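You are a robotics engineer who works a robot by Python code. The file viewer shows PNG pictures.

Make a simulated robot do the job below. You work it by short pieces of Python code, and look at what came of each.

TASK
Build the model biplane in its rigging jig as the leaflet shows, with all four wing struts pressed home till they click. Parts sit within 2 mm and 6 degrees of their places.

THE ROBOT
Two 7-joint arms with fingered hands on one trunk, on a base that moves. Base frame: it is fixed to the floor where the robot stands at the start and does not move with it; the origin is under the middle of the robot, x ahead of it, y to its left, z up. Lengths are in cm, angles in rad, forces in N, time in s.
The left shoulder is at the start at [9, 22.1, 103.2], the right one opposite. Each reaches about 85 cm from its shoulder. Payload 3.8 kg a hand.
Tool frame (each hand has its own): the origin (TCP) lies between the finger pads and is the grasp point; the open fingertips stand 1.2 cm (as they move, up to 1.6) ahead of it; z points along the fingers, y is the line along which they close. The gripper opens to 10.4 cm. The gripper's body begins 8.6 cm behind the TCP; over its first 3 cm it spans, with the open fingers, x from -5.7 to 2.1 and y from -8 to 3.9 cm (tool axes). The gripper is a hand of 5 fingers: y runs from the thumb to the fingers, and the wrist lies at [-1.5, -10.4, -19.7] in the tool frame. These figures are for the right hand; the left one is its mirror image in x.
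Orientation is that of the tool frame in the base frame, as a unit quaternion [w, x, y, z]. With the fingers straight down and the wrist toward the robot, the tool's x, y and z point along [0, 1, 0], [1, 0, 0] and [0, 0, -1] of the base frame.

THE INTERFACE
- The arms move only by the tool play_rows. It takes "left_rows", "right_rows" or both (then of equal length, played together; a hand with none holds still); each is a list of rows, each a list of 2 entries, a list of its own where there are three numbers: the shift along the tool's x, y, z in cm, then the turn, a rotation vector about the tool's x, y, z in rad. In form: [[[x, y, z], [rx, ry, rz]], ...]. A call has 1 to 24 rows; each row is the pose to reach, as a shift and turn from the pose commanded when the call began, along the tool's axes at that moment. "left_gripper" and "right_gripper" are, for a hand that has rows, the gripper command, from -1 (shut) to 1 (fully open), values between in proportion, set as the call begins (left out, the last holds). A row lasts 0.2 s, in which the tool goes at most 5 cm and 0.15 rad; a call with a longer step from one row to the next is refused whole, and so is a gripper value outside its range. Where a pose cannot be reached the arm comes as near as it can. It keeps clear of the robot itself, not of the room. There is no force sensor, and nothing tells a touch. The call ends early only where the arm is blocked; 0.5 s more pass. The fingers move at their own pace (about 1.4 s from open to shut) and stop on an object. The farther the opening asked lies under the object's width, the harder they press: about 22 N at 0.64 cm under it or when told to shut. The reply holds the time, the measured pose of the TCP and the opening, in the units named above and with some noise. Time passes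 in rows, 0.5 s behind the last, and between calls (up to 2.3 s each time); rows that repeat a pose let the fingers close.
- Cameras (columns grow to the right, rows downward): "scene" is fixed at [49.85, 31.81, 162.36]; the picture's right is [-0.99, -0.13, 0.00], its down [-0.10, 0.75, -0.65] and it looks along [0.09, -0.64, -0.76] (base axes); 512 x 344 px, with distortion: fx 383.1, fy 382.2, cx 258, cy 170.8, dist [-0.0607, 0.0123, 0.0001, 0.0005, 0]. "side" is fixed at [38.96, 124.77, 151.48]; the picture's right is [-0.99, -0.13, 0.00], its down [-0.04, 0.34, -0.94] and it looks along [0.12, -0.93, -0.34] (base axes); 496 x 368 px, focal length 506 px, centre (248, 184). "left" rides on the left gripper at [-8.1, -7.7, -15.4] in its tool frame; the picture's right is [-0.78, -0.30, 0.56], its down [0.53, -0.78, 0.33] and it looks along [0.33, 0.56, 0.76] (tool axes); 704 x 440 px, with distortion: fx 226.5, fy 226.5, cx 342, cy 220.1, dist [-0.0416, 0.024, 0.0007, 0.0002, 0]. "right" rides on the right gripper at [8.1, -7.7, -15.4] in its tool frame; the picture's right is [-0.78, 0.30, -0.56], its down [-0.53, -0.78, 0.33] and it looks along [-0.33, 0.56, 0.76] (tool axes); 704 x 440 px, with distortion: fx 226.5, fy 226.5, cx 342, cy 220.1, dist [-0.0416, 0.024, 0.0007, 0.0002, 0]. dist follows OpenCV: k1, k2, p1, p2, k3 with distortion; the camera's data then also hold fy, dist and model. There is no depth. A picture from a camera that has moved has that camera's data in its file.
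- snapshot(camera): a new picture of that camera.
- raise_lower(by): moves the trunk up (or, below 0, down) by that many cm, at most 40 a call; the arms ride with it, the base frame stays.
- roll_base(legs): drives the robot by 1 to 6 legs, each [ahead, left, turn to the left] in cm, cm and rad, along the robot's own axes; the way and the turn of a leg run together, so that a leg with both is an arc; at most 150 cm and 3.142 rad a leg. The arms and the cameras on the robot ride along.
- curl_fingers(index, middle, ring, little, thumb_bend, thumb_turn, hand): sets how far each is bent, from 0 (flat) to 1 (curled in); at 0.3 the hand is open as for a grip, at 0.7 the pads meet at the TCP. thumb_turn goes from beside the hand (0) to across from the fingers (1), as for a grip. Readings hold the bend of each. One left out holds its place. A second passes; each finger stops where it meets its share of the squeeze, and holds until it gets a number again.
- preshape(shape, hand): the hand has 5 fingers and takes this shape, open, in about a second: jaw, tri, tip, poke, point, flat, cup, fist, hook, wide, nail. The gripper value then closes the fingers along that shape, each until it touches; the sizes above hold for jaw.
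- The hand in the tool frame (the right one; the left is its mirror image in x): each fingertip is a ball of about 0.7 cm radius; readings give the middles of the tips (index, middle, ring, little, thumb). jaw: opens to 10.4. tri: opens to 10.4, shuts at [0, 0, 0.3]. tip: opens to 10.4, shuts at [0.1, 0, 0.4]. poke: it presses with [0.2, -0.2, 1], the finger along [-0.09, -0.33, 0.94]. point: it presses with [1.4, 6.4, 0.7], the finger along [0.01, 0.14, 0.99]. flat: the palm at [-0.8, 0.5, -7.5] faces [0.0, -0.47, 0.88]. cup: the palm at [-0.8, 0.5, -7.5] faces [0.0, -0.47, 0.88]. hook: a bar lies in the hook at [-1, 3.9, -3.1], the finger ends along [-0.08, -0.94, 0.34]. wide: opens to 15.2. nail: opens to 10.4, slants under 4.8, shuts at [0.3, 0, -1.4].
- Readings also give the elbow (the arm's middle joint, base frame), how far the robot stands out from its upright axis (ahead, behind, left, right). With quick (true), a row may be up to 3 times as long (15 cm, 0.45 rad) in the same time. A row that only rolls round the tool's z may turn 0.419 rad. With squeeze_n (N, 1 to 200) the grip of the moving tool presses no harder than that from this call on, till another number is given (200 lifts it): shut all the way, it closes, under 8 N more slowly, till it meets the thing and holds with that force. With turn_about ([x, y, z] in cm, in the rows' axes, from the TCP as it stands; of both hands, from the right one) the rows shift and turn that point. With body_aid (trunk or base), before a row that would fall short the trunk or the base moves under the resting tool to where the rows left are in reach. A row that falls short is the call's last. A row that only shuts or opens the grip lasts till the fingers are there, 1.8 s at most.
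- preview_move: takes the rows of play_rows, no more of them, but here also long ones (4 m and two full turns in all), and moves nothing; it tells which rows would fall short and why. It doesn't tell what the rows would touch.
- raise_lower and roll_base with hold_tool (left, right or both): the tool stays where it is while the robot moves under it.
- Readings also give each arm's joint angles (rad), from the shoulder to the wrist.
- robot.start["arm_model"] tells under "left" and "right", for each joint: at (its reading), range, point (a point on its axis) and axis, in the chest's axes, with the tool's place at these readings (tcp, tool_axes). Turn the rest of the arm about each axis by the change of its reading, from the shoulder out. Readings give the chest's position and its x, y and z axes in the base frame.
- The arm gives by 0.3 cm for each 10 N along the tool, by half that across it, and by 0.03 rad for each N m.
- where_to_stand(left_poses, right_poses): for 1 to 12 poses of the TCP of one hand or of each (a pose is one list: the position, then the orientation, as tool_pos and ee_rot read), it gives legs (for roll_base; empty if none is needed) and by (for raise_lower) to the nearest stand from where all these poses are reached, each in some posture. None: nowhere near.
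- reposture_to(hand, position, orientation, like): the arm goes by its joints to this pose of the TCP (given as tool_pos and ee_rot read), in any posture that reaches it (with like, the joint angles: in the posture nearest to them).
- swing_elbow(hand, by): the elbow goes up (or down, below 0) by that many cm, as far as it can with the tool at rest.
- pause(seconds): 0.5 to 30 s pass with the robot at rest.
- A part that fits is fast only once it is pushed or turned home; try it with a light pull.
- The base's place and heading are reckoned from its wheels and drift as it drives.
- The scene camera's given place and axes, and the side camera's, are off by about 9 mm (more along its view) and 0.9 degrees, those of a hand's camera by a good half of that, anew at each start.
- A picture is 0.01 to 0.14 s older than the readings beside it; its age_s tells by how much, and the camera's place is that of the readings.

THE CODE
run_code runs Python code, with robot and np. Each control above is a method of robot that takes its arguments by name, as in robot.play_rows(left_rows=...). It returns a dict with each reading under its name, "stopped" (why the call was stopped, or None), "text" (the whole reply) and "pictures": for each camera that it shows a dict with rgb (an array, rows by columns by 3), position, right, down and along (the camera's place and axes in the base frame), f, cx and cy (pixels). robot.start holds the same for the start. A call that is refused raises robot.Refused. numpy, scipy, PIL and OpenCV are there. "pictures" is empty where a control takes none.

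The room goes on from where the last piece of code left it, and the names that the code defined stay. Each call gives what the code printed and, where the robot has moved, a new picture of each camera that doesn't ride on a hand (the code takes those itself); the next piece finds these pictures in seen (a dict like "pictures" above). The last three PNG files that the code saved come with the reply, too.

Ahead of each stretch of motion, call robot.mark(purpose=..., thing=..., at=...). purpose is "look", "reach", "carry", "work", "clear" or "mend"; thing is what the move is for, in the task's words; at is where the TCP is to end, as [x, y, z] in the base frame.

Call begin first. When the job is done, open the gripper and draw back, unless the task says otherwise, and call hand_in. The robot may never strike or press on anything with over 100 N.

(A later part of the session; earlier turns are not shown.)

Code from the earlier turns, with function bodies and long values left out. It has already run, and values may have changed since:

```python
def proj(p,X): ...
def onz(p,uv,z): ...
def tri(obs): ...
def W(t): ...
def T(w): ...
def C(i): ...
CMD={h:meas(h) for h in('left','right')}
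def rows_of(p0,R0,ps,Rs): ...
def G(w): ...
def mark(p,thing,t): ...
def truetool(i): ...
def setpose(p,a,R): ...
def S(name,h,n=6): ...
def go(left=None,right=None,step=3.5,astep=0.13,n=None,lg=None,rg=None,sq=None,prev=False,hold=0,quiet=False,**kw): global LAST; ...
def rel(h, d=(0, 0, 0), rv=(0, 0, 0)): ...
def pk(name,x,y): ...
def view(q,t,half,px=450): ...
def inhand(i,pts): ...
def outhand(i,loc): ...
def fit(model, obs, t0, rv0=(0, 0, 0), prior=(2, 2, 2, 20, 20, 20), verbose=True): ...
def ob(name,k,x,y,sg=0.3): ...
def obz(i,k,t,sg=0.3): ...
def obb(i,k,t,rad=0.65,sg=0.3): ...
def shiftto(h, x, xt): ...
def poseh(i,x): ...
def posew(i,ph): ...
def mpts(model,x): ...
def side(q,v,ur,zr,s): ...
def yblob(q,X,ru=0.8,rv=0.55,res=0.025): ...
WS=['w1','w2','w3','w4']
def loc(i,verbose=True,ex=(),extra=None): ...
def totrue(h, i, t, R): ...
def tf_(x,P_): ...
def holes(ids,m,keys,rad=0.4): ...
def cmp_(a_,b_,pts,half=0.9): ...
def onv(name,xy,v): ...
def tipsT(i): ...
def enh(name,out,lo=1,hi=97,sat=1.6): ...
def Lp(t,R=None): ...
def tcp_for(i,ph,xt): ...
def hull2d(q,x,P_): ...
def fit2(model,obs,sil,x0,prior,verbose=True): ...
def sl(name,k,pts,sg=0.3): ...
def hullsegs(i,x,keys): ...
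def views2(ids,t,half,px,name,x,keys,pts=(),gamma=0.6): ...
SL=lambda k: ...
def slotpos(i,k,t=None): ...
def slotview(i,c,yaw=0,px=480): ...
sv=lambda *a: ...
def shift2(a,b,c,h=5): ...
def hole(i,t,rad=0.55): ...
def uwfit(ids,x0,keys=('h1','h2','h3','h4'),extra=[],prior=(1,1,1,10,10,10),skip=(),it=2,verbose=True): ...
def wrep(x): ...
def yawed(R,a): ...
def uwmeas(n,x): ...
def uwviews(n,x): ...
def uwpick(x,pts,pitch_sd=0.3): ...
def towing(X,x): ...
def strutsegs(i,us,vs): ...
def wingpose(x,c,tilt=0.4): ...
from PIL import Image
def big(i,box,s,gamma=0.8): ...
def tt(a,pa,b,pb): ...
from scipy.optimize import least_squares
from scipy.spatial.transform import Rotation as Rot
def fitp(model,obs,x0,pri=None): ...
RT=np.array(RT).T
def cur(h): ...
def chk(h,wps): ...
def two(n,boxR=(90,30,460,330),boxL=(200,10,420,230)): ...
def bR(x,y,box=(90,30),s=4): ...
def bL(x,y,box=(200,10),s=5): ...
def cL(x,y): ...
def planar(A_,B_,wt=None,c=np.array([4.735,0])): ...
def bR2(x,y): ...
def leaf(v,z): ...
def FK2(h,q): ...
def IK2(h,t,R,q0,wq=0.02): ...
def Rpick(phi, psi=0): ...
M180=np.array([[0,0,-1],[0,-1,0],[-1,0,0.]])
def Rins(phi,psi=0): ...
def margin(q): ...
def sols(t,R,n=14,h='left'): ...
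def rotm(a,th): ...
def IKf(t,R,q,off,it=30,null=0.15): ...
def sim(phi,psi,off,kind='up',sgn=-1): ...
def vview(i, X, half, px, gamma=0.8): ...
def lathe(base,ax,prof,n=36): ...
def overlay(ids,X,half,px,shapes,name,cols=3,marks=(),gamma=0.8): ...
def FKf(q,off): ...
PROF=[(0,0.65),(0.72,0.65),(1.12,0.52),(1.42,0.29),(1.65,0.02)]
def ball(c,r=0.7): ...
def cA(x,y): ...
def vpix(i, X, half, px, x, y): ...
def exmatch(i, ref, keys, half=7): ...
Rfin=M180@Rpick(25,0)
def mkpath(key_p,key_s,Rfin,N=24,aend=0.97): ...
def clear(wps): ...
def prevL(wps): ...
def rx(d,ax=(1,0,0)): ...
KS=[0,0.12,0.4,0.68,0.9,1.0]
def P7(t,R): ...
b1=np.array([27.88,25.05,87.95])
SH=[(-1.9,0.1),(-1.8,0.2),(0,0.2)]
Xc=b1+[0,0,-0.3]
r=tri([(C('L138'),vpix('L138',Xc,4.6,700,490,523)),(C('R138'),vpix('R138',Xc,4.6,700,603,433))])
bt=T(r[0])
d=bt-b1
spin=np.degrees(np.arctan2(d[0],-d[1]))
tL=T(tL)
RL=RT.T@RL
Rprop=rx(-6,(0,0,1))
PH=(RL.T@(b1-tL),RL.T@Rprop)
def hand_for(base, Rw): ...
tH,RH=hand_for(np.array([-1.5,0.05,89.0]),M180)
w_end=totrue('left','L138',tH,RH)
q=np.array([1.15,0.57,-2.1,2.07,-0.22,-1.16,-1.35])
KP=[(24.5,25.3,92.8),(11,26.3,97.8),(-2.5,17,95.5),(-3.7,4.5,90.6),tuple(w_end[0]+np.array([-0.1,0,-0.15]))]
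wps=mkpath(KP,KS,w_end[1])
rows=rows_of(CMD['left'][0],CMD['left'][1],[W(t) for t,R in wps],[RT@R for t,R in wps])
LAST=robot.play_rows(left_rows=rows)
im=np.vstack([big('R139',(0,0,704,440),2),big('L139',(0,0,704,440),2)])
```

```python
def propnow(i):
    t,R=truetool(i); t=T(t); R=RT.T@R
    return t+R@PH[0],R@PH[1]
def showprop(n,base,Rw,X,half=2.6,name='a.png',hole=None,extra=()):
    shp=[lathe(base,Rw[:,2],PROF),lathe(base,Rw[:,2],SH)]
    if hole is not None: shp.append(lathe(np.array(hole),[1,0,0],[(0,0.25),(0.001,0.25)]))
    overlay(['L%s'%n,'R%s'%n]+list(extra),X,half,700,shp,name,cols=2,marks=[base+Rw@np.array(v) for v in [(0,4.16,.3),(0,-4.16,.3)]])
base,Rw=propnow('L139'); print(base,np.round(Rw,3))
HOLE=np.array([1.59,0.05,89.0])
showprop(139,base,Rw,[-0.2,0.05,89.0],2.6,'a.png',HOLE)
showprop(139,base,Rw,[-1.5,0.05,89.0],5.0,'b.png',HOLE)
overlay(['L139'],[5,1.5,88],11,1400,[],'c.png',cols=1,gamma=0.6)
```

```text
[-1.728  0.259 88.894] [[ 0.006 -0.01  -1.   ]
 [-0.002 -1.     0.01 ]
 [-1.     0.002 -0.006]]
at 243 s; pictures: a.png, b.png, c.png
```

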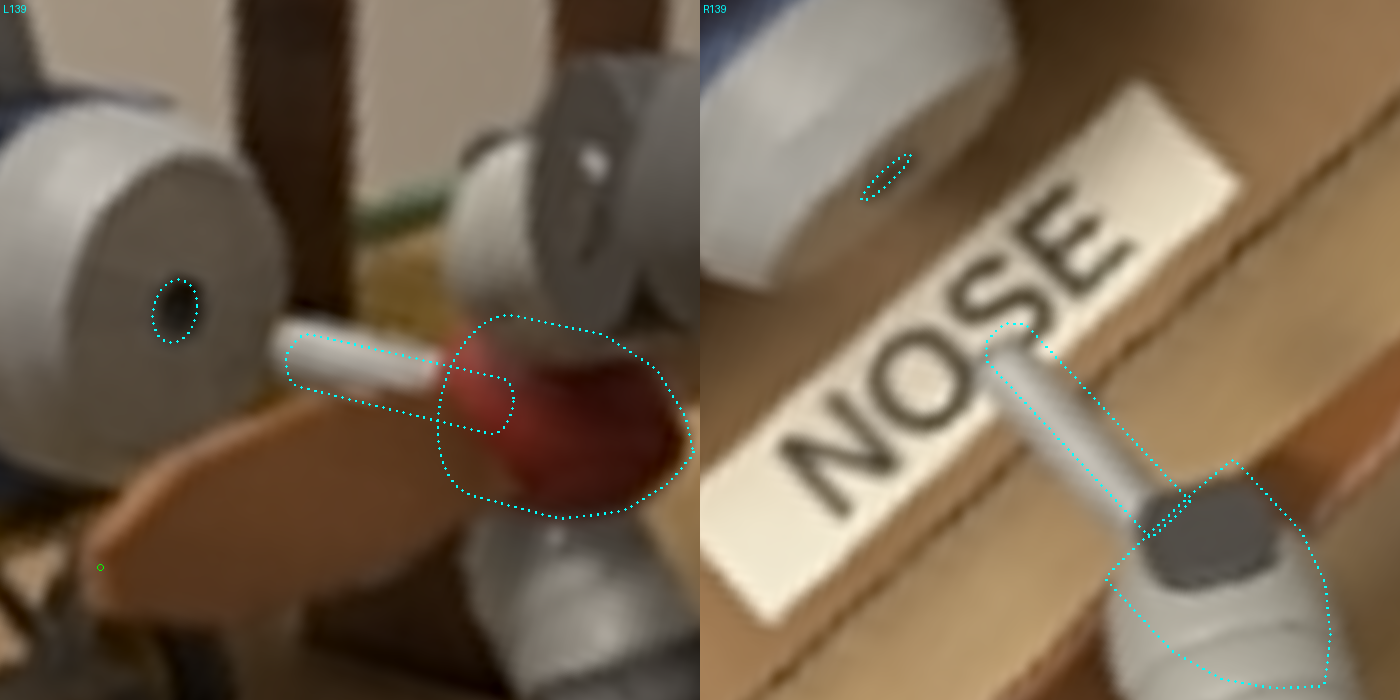

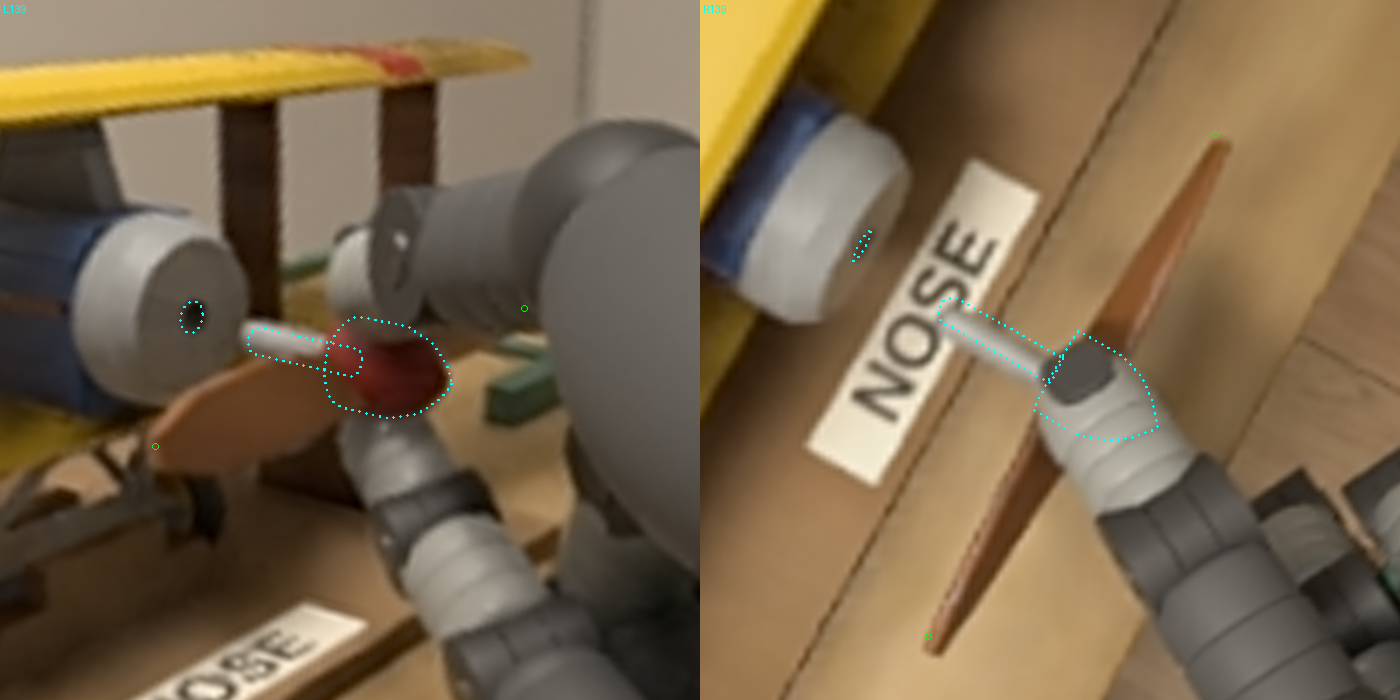

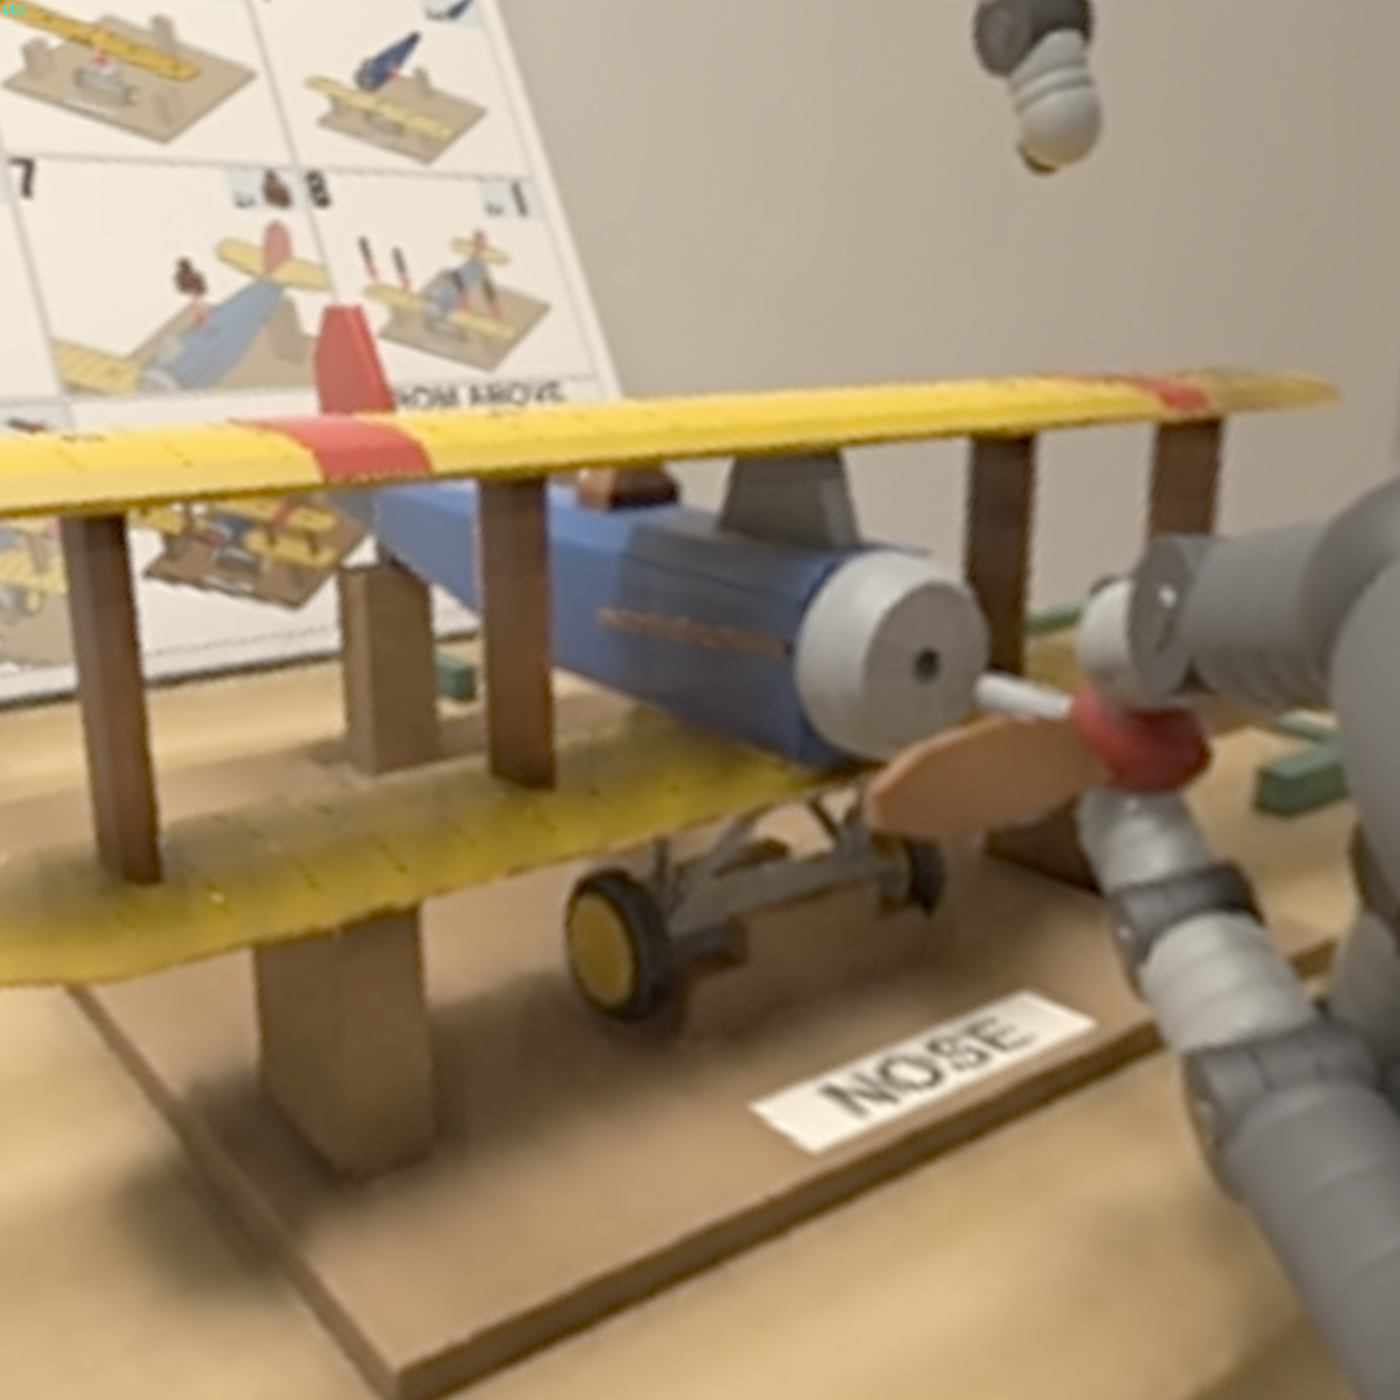

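```python
def fitprop(base,Rw,obs,lines,pri=(0.5,5)):
    def unp(x): return base+x[:3],Rot.from_rotvec(np.radians(x[3:])).as_matrix()@Rw
    def f(x):
        b,R=unp(x); r=[]
        for i,pm,px,sg in obs: r+=list((np.ravel(proj(C(i),W(b+R@np.array(pm,float))))-px)/sg)
        for i,px,sg in lines:
            p0=np.ravel(proj(C(i),W(b))); p1=np.ravel(proj(C(i),W(b-1.9*R[:,2]))); d=(p1-p0)/np.linalg.norm(p1-p0)
            r.append((d[0]*(px-p0)[1]-d[1]*(px-p0)[0])/sg)
        return np.r_[r,x[:3]/pri[0],x[3:]/pri[1]]
    s=least_squares(f,np.zeros(6)); b,R=unp(s.x)
    print('res',np.round(s.fun[:-6],1)); 
    print('base',np.round(b,3),'tip',np.round(b-1.9*R[:,2],3),'rot vs nominal (u,v,z) deg',np.round(np.degrees(Rot.from_matrix(R@M180.T).as_rotvec()),1),'sd',np.round(np.sqrt(np.diag(np.linalg.inv(s.jac.T@s.jac))),2))
    return b,R
Xa=np.array([-0.2,0.05,89.0]);Xb=np.array([-1.5,0.05,89.0])
A=lambda i,x,y:vpix(i,Xa,2.6,700,x,y); B=lambda i,x,y:vpix(i,Xb,5.0,700,x,y)
obs=[('L139',(0,0,-1.7),A('L139',298,344),.3),('R139',(0,0,-1.7),A('R139',308,362),.6),('L139',(0,0,1.62),A('L139',684,438),.6),
     ('L139',(0,-4.16,.33),B('L139',152,445),.7),('R139',(0,-4.16,.33),B('R139',233,652),.5),('R139',(0,4.16,.33),B('R139',523,143),.5)]
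lines=[('L139',A('L139',420,370),.3),('R139',A('R139',420,492),.3),('R139',A('R139',340,399),.3)]
b139,R139=fitprop(base,Rw,obs,lines)
r=tri([(C('L139'),A('L139',178,310)),(C('R139'),A('R139',188,180))]); print('hole',T(r[0]),r[1])
showprop(139,b139,R139,[0.0,0.1,89.0],2.0,'a.png',T(r[0]))
```

```text
res [-2.6  1.1 -1.1  0.  -0.   0.2 -0.2  0.   0.7 -1.3  0.4 -1.9  0.2  0.   1.3]
base [-1.789  0.41  89.073] tip [ 0.111  0.395 89.11 ] rot vs nominal (u,v,z) deg [-1.4 -1.1 -0.5] sd [0.02 0.01 0.02 0.75 0.93 0.32]
hole [ 1.565  0.054 89.019] [array([ 0., -0.]), array([0., 0.])]
at 243 s; pictures: a.png
```

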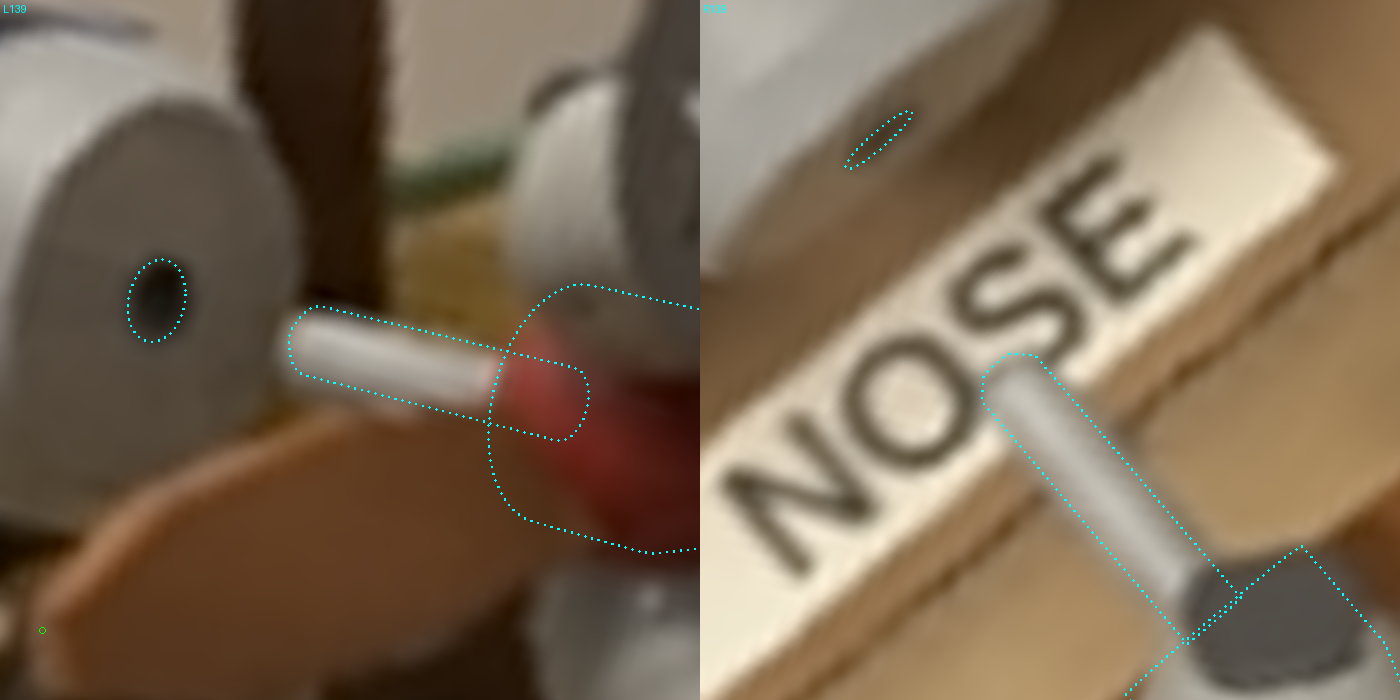

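```python
HOLE=np.array([1.565,0.054,89.02])
def setPH(i,b,R):
    global PH
    t,Rt=truetool(i); t=T(t); Rt=RT.T@Rt
    PH=(Rt.T@(b-t),Rt.T@R)
setPH('L139',b139,R139); print(PH[0])
w1=totrue('left','L139',*hand_for(HOLE+[-0.3-1.93,0,0],M180))
chk('left',[w1])
w_in=totrue('left','L139',*hand_for(HOLE+[0.1,0,0],M180))
print(prevL([w1,w_in]))
mark('carry','propeller',w1[0])
go(left=[w1],n=3,hold=1)
S('L140','left',n=8);S('R140','right',n=8)
loc('R140',ex=WS);loc('L140',ex=WS)
base,Rw=propnow('L140'); print(base)
Xa=np.array([0.4,0.05,89.0])
showprop(140,base,Rw,Xa,2.2,'a.png',HOLE)
showprop(140,base,Rw,[-0.8,0.05,89],5.0,'b.png',HOLE)
```

```text
[-0.273 -0.219  0.925]
  d [ 1.12 -0.36 -0.03] rot(T) deg [1.4 1.1 0.5]
every row is in reach
left T [-1.786  0.061 88.705] ypr [-99.41  83.86 105.15] err [-0.165 -0.007 -0.452] [-0.1  -0.08 -0.21] w 0.79 q [ 1.23  0.55 -2.18  2.03 -0.26 -1.07 -1.16]
R140 n 22 rms 0.08 {} own [-0.052 -0.12  -0.028 -0.002  0.    -0.   ] tool [ 4.363 -5.829 97.208] [ 0.048  0.145 -0.152] minus given [0.087 0.133 0.034]
    ['n0']
L140 n 15 rms 0.10 {} own [ 0.271 -0.008  0.041  0.002  0.    -0.001] tool [-1.544  0.156 88.771] [-98.489  83.829 106.145] minus given [0.242 0.095 0.066]
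    ['n0', 'n1']
[-0.586  0.042 88.988]
at 244 s; pictures: scene, side, a.png, b.png
```

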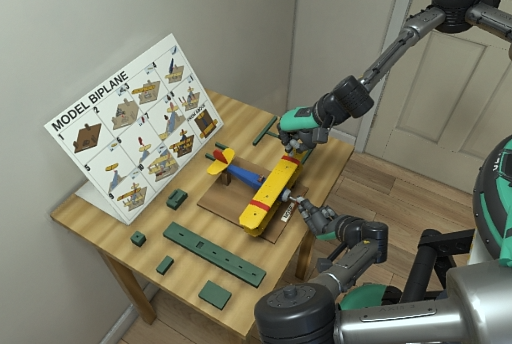

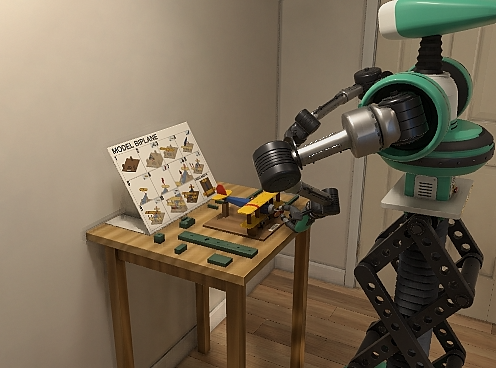

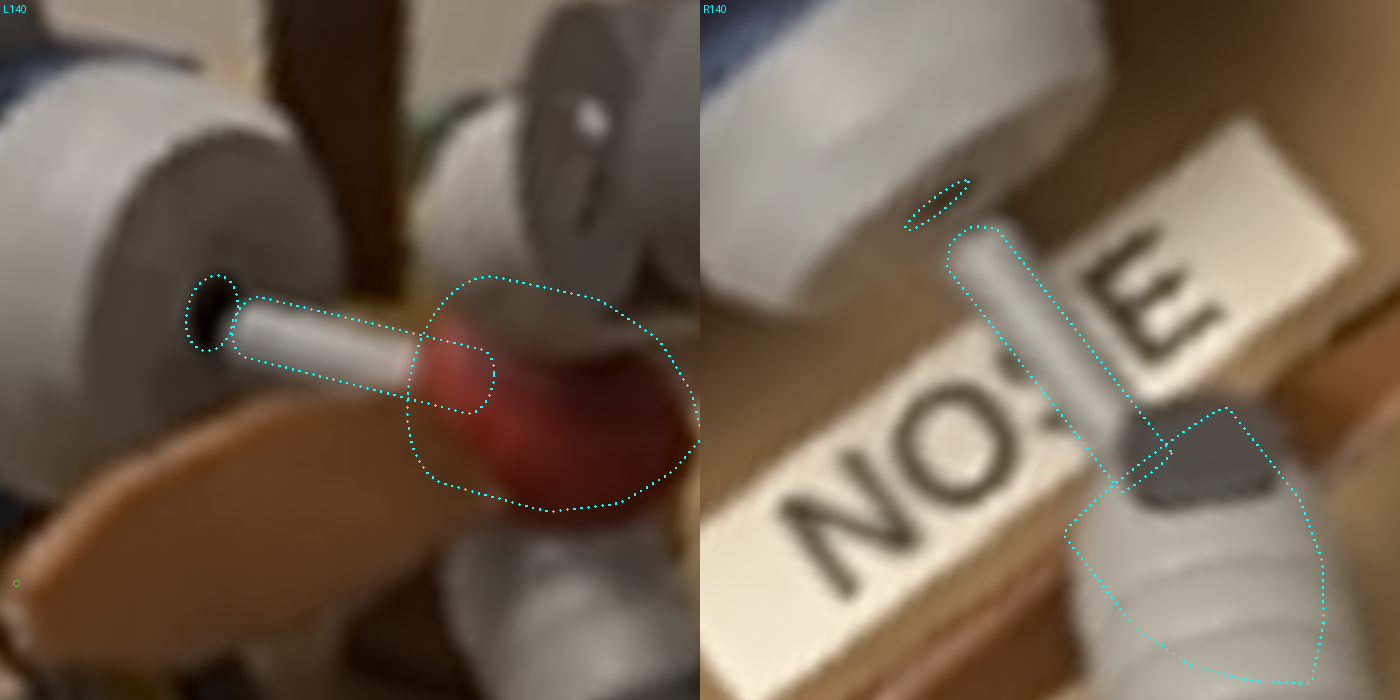

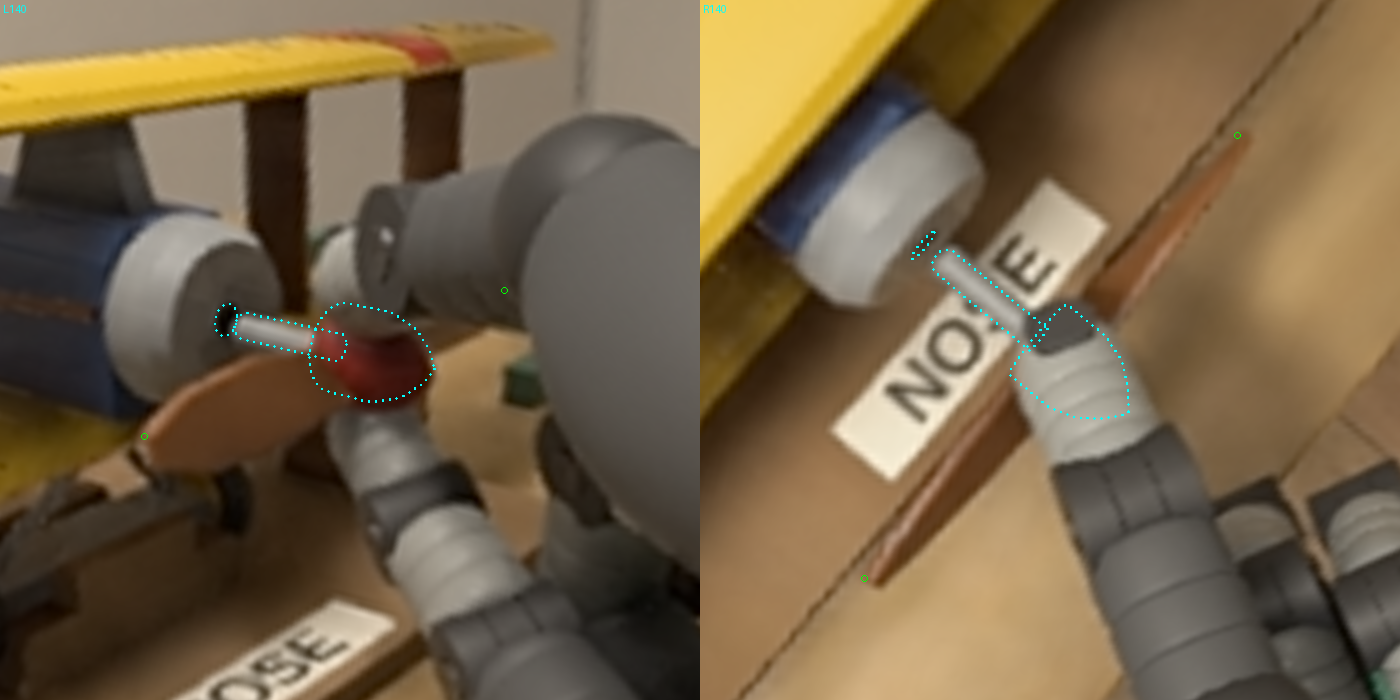

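```python
t0,R0=cur('left')
wps=[(t0+np.array([0.1,0.02,0.04]),R0),(t0+np.array([0.6,0.02,0.04]),R0)]
mark('work','propeller: push its shaft into the nose',wps[-1][0])
go(left=wps,step=0.15,hold=1)
S('L141','left',n=8);S('R141','right',n=8)
loc('R141',ex=WS);loc('L141',ex=WS)
base,Rw=propnow('L141'); print(base)
showprop(141,base,Rw,Xa+[0.4,0,0],2.2,'a.png',HOLE)
for nm,px in [('cowl',(246,274)),('pilot',(283,213)),('fin',(334,135)),('h1',(146,174))]: print(nm,shift2('R140','R141',px,6))
```

```text
left T [-1.012  0.144 88.763] ypr [-99.19  83.8  105.42] err [ 0.009  0.056 -0.434] [-0.17 -0.1  -0.27] w 0.83 q [ 1.24  0.55 -2.17  2.02 -0.26 -1.05 -1.16]
R141 n 21 rms 0.07 {} own [-0.009 -0.067 -0.025 -0.002  0.001  0.   ] tool [ 4.335 -5.867 97.221] [ 0.117  0.136 -0.124] minus given [0.07  0.081 0.038]
    []
L141 n 15 rms 0.12 {} own [ 0.219  0.023  0.031  0.001 -0.    -0.001] tool [-0.809  0.214 88.834] [-98.384  83.811 106.27 ] minus given [0.203 0.071 0.071]
    ['n0', 'n1']
[ 0.148  0.1   89.052]
cowl (np.float64(-0.2), np.float64(-0.5), 0.978)
pilot (np.float64(0.0), np.float64(-0.2), 0.993)
fin (np.float64(0.0), np.float64(0.1), 0.998)
h1 (np.float64(0.0), np.float64(0.0), 0.997)
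at 246 s; pictures: scene, side, a.png
```

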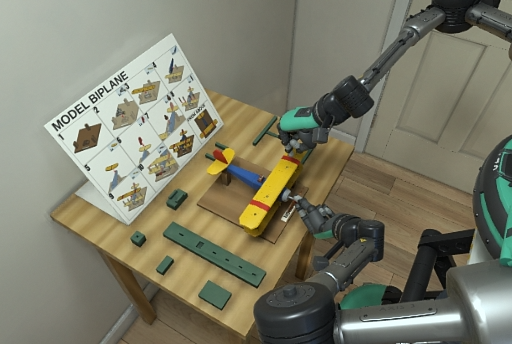

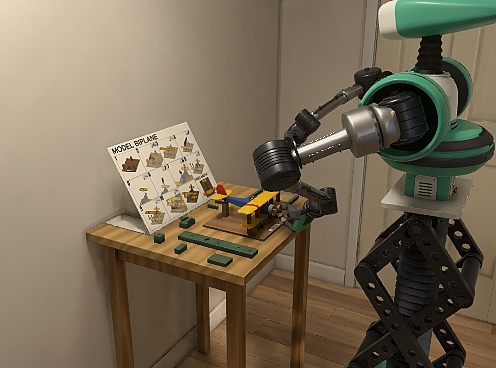

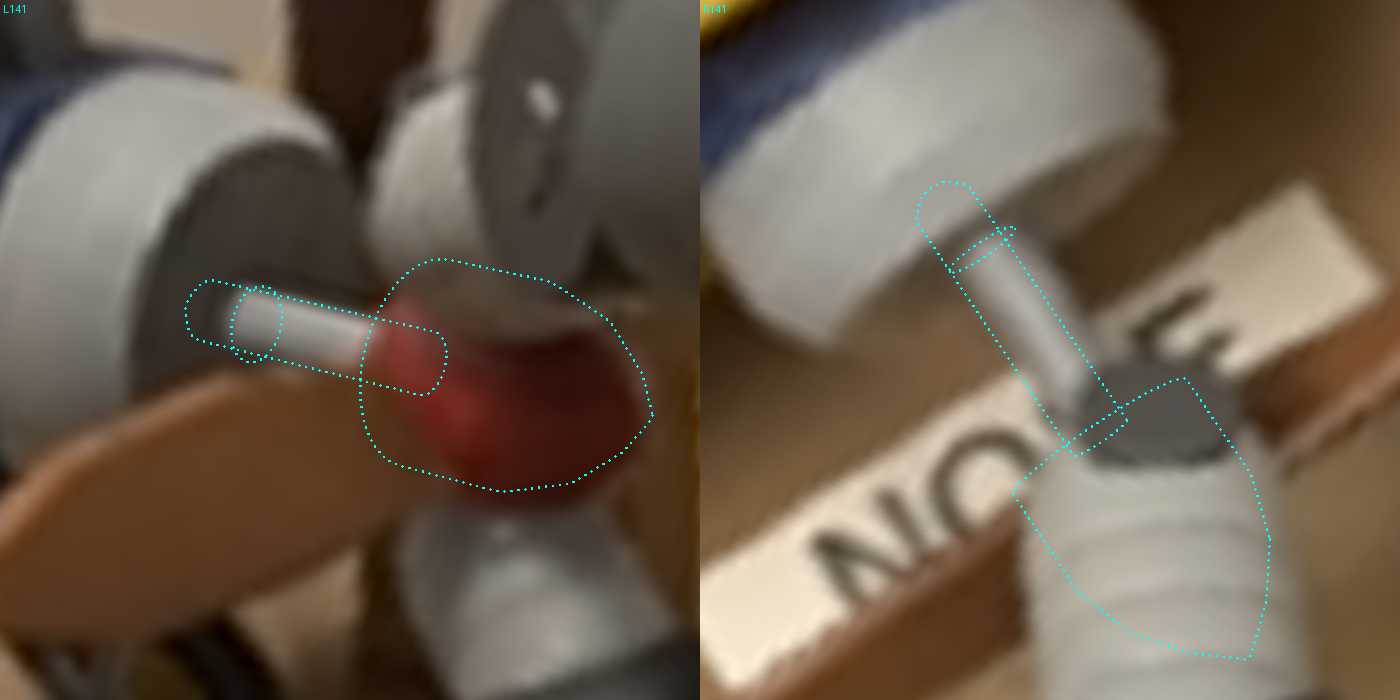

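```python
t0,R0=cur('left')
Rc_=rx(1.5,(0,1,0))@rx(1.5,(1,0,0))
piv=t0+(HOLE-T(truetool('L141')[0]))
t1=piv+Rc_@(t0-piv)+np.array([0.85,-0.01,-0.03])
chk('left',[(t1,Rc_@R0)]); print(prevL([(t1,Rc_@R0),(t1+[0.8,0,0],Rc_@R0)]))
go(left=[(t1,Rc_@R0)],n=5,hold=1)
S('L142','left',n=8);S('R142','right',n=8)
loc('R142',ex=WS);loc('L142',ex=WS)
base,Rw=propnow('L142'); print(base)
showprop(142,base,Rw,Xa+[0.6,0,0],2.2,'a.png',HOLE)
showprop(142,base,Rw,[0.6,0.05,89],5.0,'b.png',HOLE)
for nm,px in [('cowl',(246,274)),('pilot',(283,213)),('fin',(334,135)),('h1',(146,174))]: print(nm,shift2('R140','R142',px,6))
```

```text
d [ 0.85 -0.01  0.04] rot(T) deg [ 1.5  1.5 -0. ]
every row is in reach
left T [-0.157  0.115 88.844] ypr [-117.36   84.96   87.19] err [ 0.018  0.033 -0.389] [-0.02 -0.27 -0.27] w 0.84 q [ 1.27  0.54 -2.17  2.01 -0.18 -1.03 -1.2 ]
R142 n 21 rms 0.06 {} own [-0.008 -0.064 -0.026 -0.002  0.001  0.   ] tool [ 4.343 -5.874 97.214] [ 0.119  0.14  -0.131] minus given [0.068 0.077 0.039]
    []
L142 n 15 rms 0.11 {} own [ 0.173  0.003  0.026  0.001 -0.     0.   ] tool [ 0.009  0.174 88.898] [-116.502   84.918   88.046] minus given [0.166 0.059 0.054]
    ['n0']
[ 0.972  0.054 89.09 ]
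cowl (np.float64(-0.1), np.float64(-0.4), 0.982)
pilot (np.float64(-0.1), np.float64(-0.2), 0.989)
fin (np.float64(0.0), np.float64(0.0), 0.999)
h1 (np.float64(-0.1), np.float64(0.0), 0.991)
at 247 s; pictures: scene, side, a.png, b.png
```

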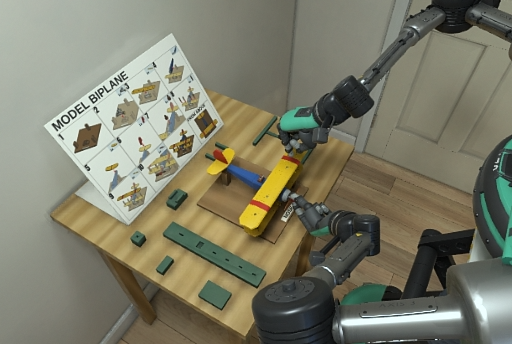

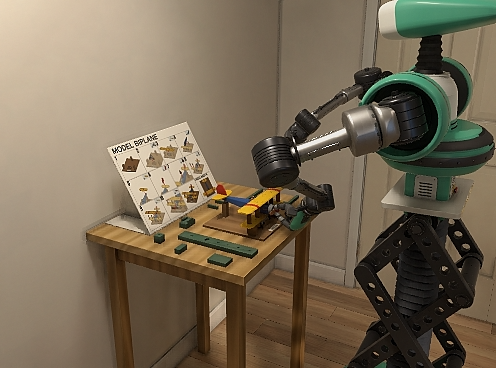

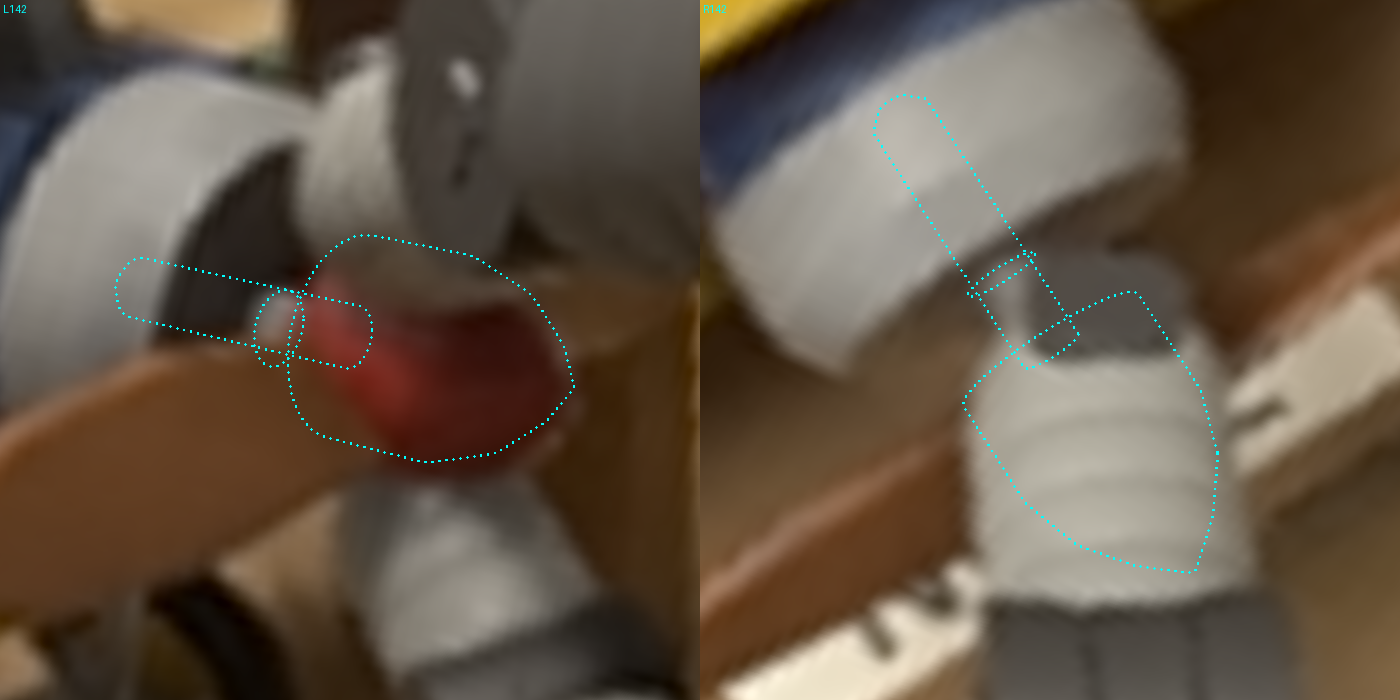

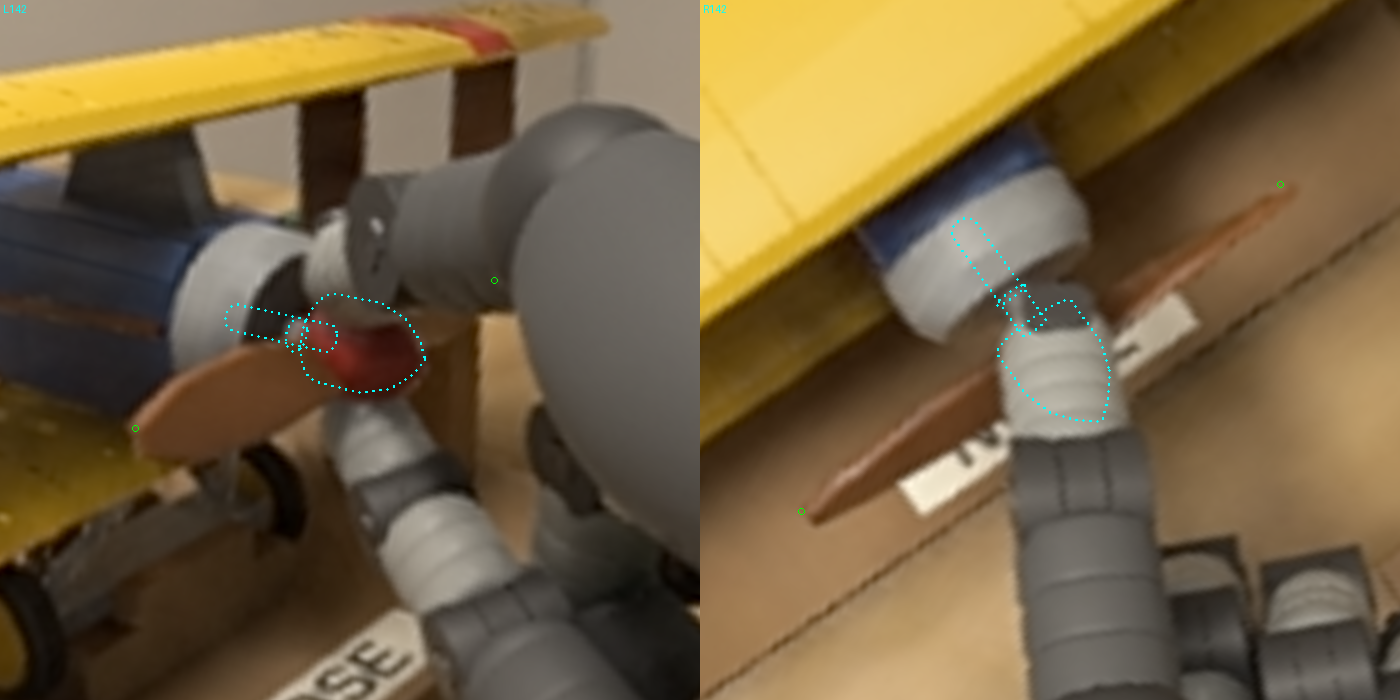

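```python
t0,R0=cur('left')
t1=t0+np.array([0.58,0.0,-0.02])
go(left=[(t1,R0)],n=4,hold=1)
S('L143','left',n=8);S('R143','right',n=8)
loc('R143',ex=WS);loc('L143',ex=WS)
base,Rw=propnow('L143'); print(base)
showprop(143,base,Rw,Xa+[0.8,0,0],2.2,'a.png',HOLE)
showprop(143,base,Rw,[1.0,0.05,89],5.0,'b.png',HOLE)
for nm,px in [('cowl',(250,270)),('pilot',(283,213)),('fin',(334,135)),('h1',(146,174)),('h3',(314,267))]: print(nm,shift2('R140','R143',px,5))
```

```text
left T [ 0.37   0.202 88.961] ypr [-117.83   84.86   86.67] err [-0.035  0.12  -0.253] [-0.09 -0.18 -0.22] w 0.78 q [ 1.27  0.55 -2.16  2.   -0.17 -1.02 -1.2 ]
R143 n 21 rms 0.07 {} own [-0.008 -0.065 -0.03  -0.002  0.001  0.   ] tool [ 4.336 -5.865 97.219] [ 0.114  0.136 -0.124] minus given [0.067 0.08  0.041]
    []
L143 n 15 rms 0.12 {} own [ 0.18   0.004  0.029  0.002 -0.    -0.001] tool [ 0.536  0.256 89.015] [-116.822   84.863   87.729] minus given [0.166 0.054 0.054]
    ['n0']
[ 1.499  0.137 89.205]
cowl (np.float64(0.1), np.float64(-0.4), 0.997)
pilot (np.float64(-0.7), np.float64(-0.8), 0.989)
fin (np.float64(-0.4), np.float64(-0.4), 0.99)
h1 (np.float64(-0.4), np.float64(-0.3), 0.992)
h3 (np.float64(-0.4), np.float64(0.0), 0.988)
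at 248 s; pictures: scene, side, a.png, b.png
```

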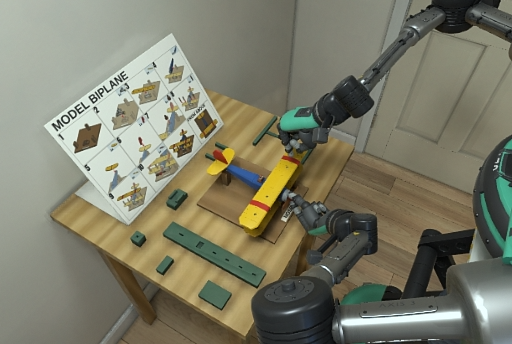

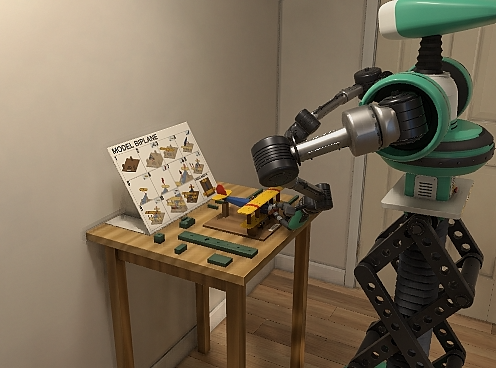

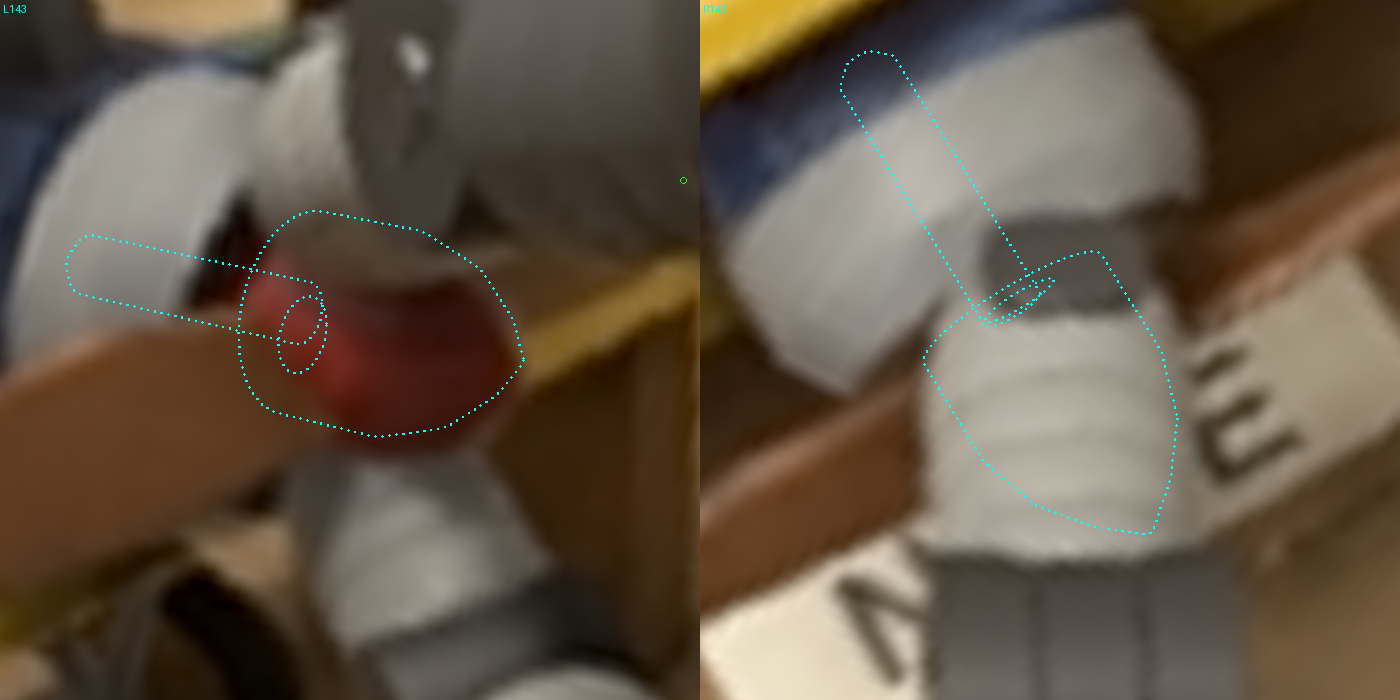

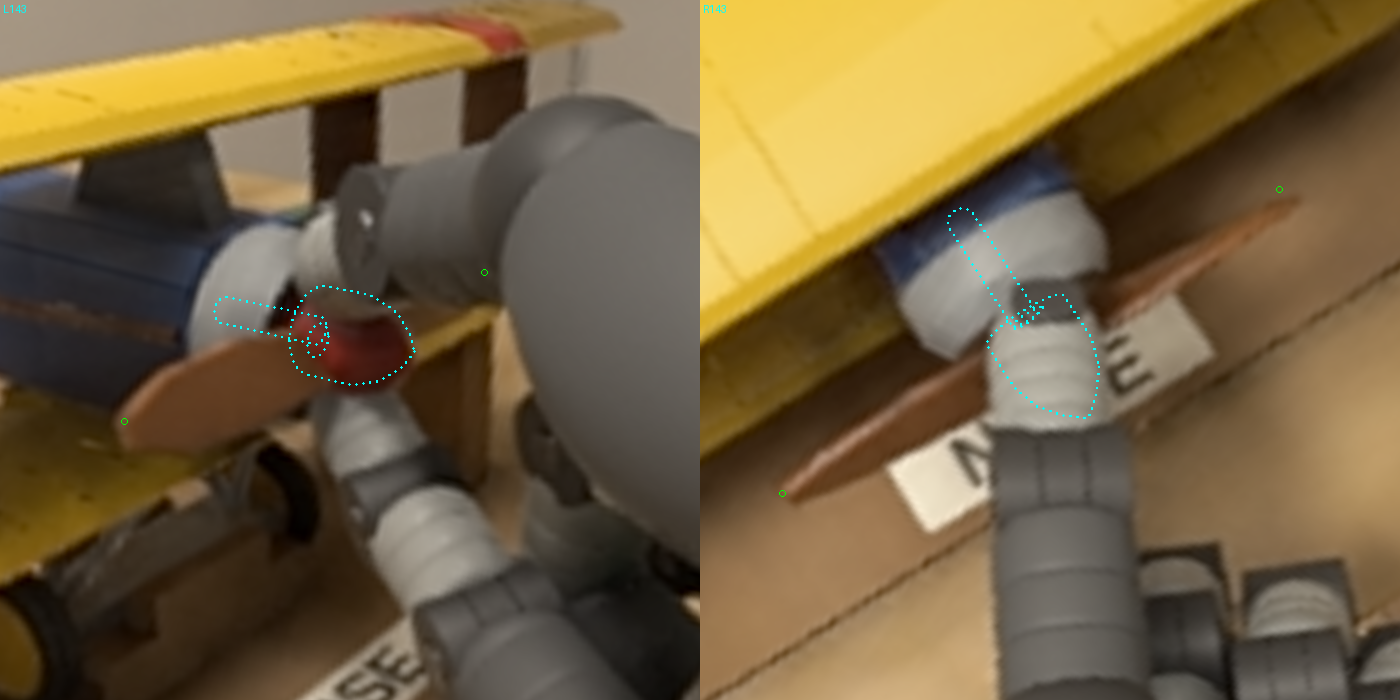

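```python
Xa=np.array([1.2,0.05,89.0]);Xb=np.array([1.0,0.05,89.0])
A=lambda i,x,y:vpix(i,Xa,2.2,700,x,y); B=lambda i,x,y:vpix(i,Xb,5.0,700,x,y)
obs=[('L143',(0,0,1.62),A('L143',520,378),.5),('L143',(0,-4.16,.33),B('L143',126,432),.6),('R143',(0,-4.16,.33),B('R143',91,501),.5),('R143',(0,4.16,.33),B('R143',597,200),.5)]
b143,R143=fitprop(base,Rw,obs,[],pri=(0.3,2))
showprop(143,b143,R143,[1.0,0.05,89],5.0,'b.png')
```

```text
res [-1.6  0.8 -1.2 -0.1  0.5 -1.6 -1.4 -1.5]
base [ 1.39   0.121 89.172] tip [ 3.29   0.083 89.156] rot vs nominal (u,v,z) deg [ 0.1  0.5 -1.2] sd [0.03 0.03 0.06 0.86 1.78 0.42]
at 248 s; pictures: b.png
```

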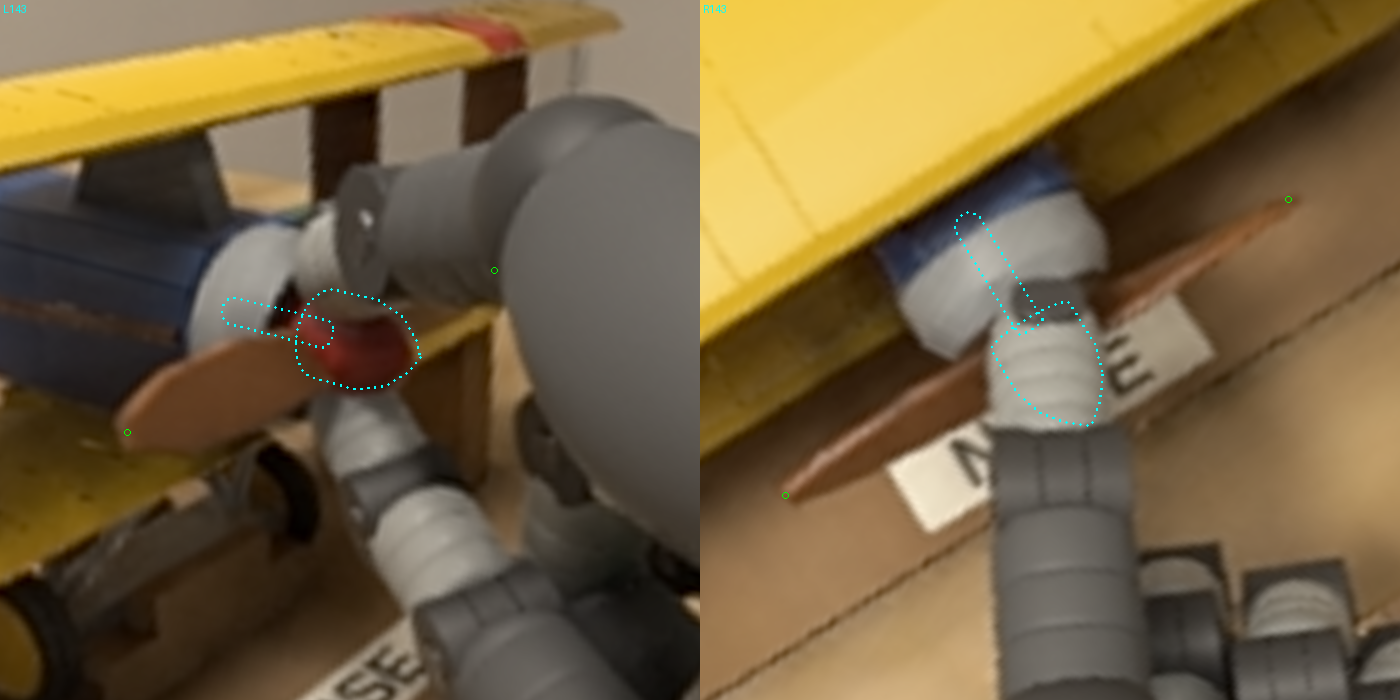

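```python
t0,R0=cur('left')
t1=t0+np.array([0.13,-0.09,-0.09])
go(left=[(t1,R0)],n=2,hold=1)
S('L144','left',n=8);S('R144','right',n=8)
loc('R144',ex=WS);loc('L144',ex=WS)
base,Rw=propnow('L144'); print(base)
showprop(144,base,Rw,[1.2,0.05,89],2.2,'a.png',HOLE)
for nm,px in [('cowl',(250,270)),('pilot',(283,213)),('fin',(334,135)),('h1',(146,174)),('h3',(314,267))]: print(nm,shift2('R140','R144',px,5))
for X in [(9.2,0,91.8),(21.5,0,93.7),(4.8,10.5,92.6),(4.8,-5,92.6)]:
    p0=np.ravel(proj(C('R144'),W(np.array(X,float)))); print(X,np.round(p0),[np.round((np.ravel(proj(C('R144'),W(np.array(X)+0.1*e)))-p0),2).tolist() for e in np.eye(3)])
```

```text
left T [ 0.511  0.208 88.905] ypr [-117.33   84.87   87.26] err [-0.023  0.216 -0.218] [-0.11 -0.23 -0.31] w 0.7 q [ 1.27  0.54 -2.16  2.   -0.17 -1.01 -1.2 ]
R144 n 21 rms 0.06 {} own [-0.011 -0.066 -0.019 -0.002  0.001  0.   ] tool [ 4.318 -5.863 97.217] [ 0.111  0.111 -0.137] minus given [0.068 0.081 0.029]
    []
L144 n 15 rms 0.11 {} own [ 0.148  0.031  0.025  0.001 -0.001 -0.   ] tool [ 0.663  0.245 88.971] [-116.55    84.861   88.026] minus given [0.152 0.037 0.066]
    ['n0']
[ 1.626  0.125 89.162]
cowl (np.float64(0.5), np.float64(-1.7), 0.992)
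pilot (np.float64(0.3), np.float64(-1.3), 0.985)
fin (np.float64(0.0), np.float64(-0.1), 0.998)
h1 (np.float64(1.6), np.float64(-1.8), 0.989)
h3 (np.float64(0.5), np.float64(-1.7), 0.971)
(9.2, 0, 91.8) [285. 209.] [[0.42, -0.72], [-0.82, -0.53], [0.35, -0.36]]
(21.5, 0, 93.7) [333. 131.] [[0.25, -0.43], [-0.62, -0.51], [0.41, -0.49]]
(4.8, 10.5, 92.6) [147. 172.] [[1.02, -0.86], [-1.4, -0.79], [-0.15, -0.65]]
(4.8, -5, 92.6) [313. 267.] [[0.38, -0.91], [-0.84, -0.48], [0.47, -0.18]]
at 249 s; pictures: scene, side, a.png
```

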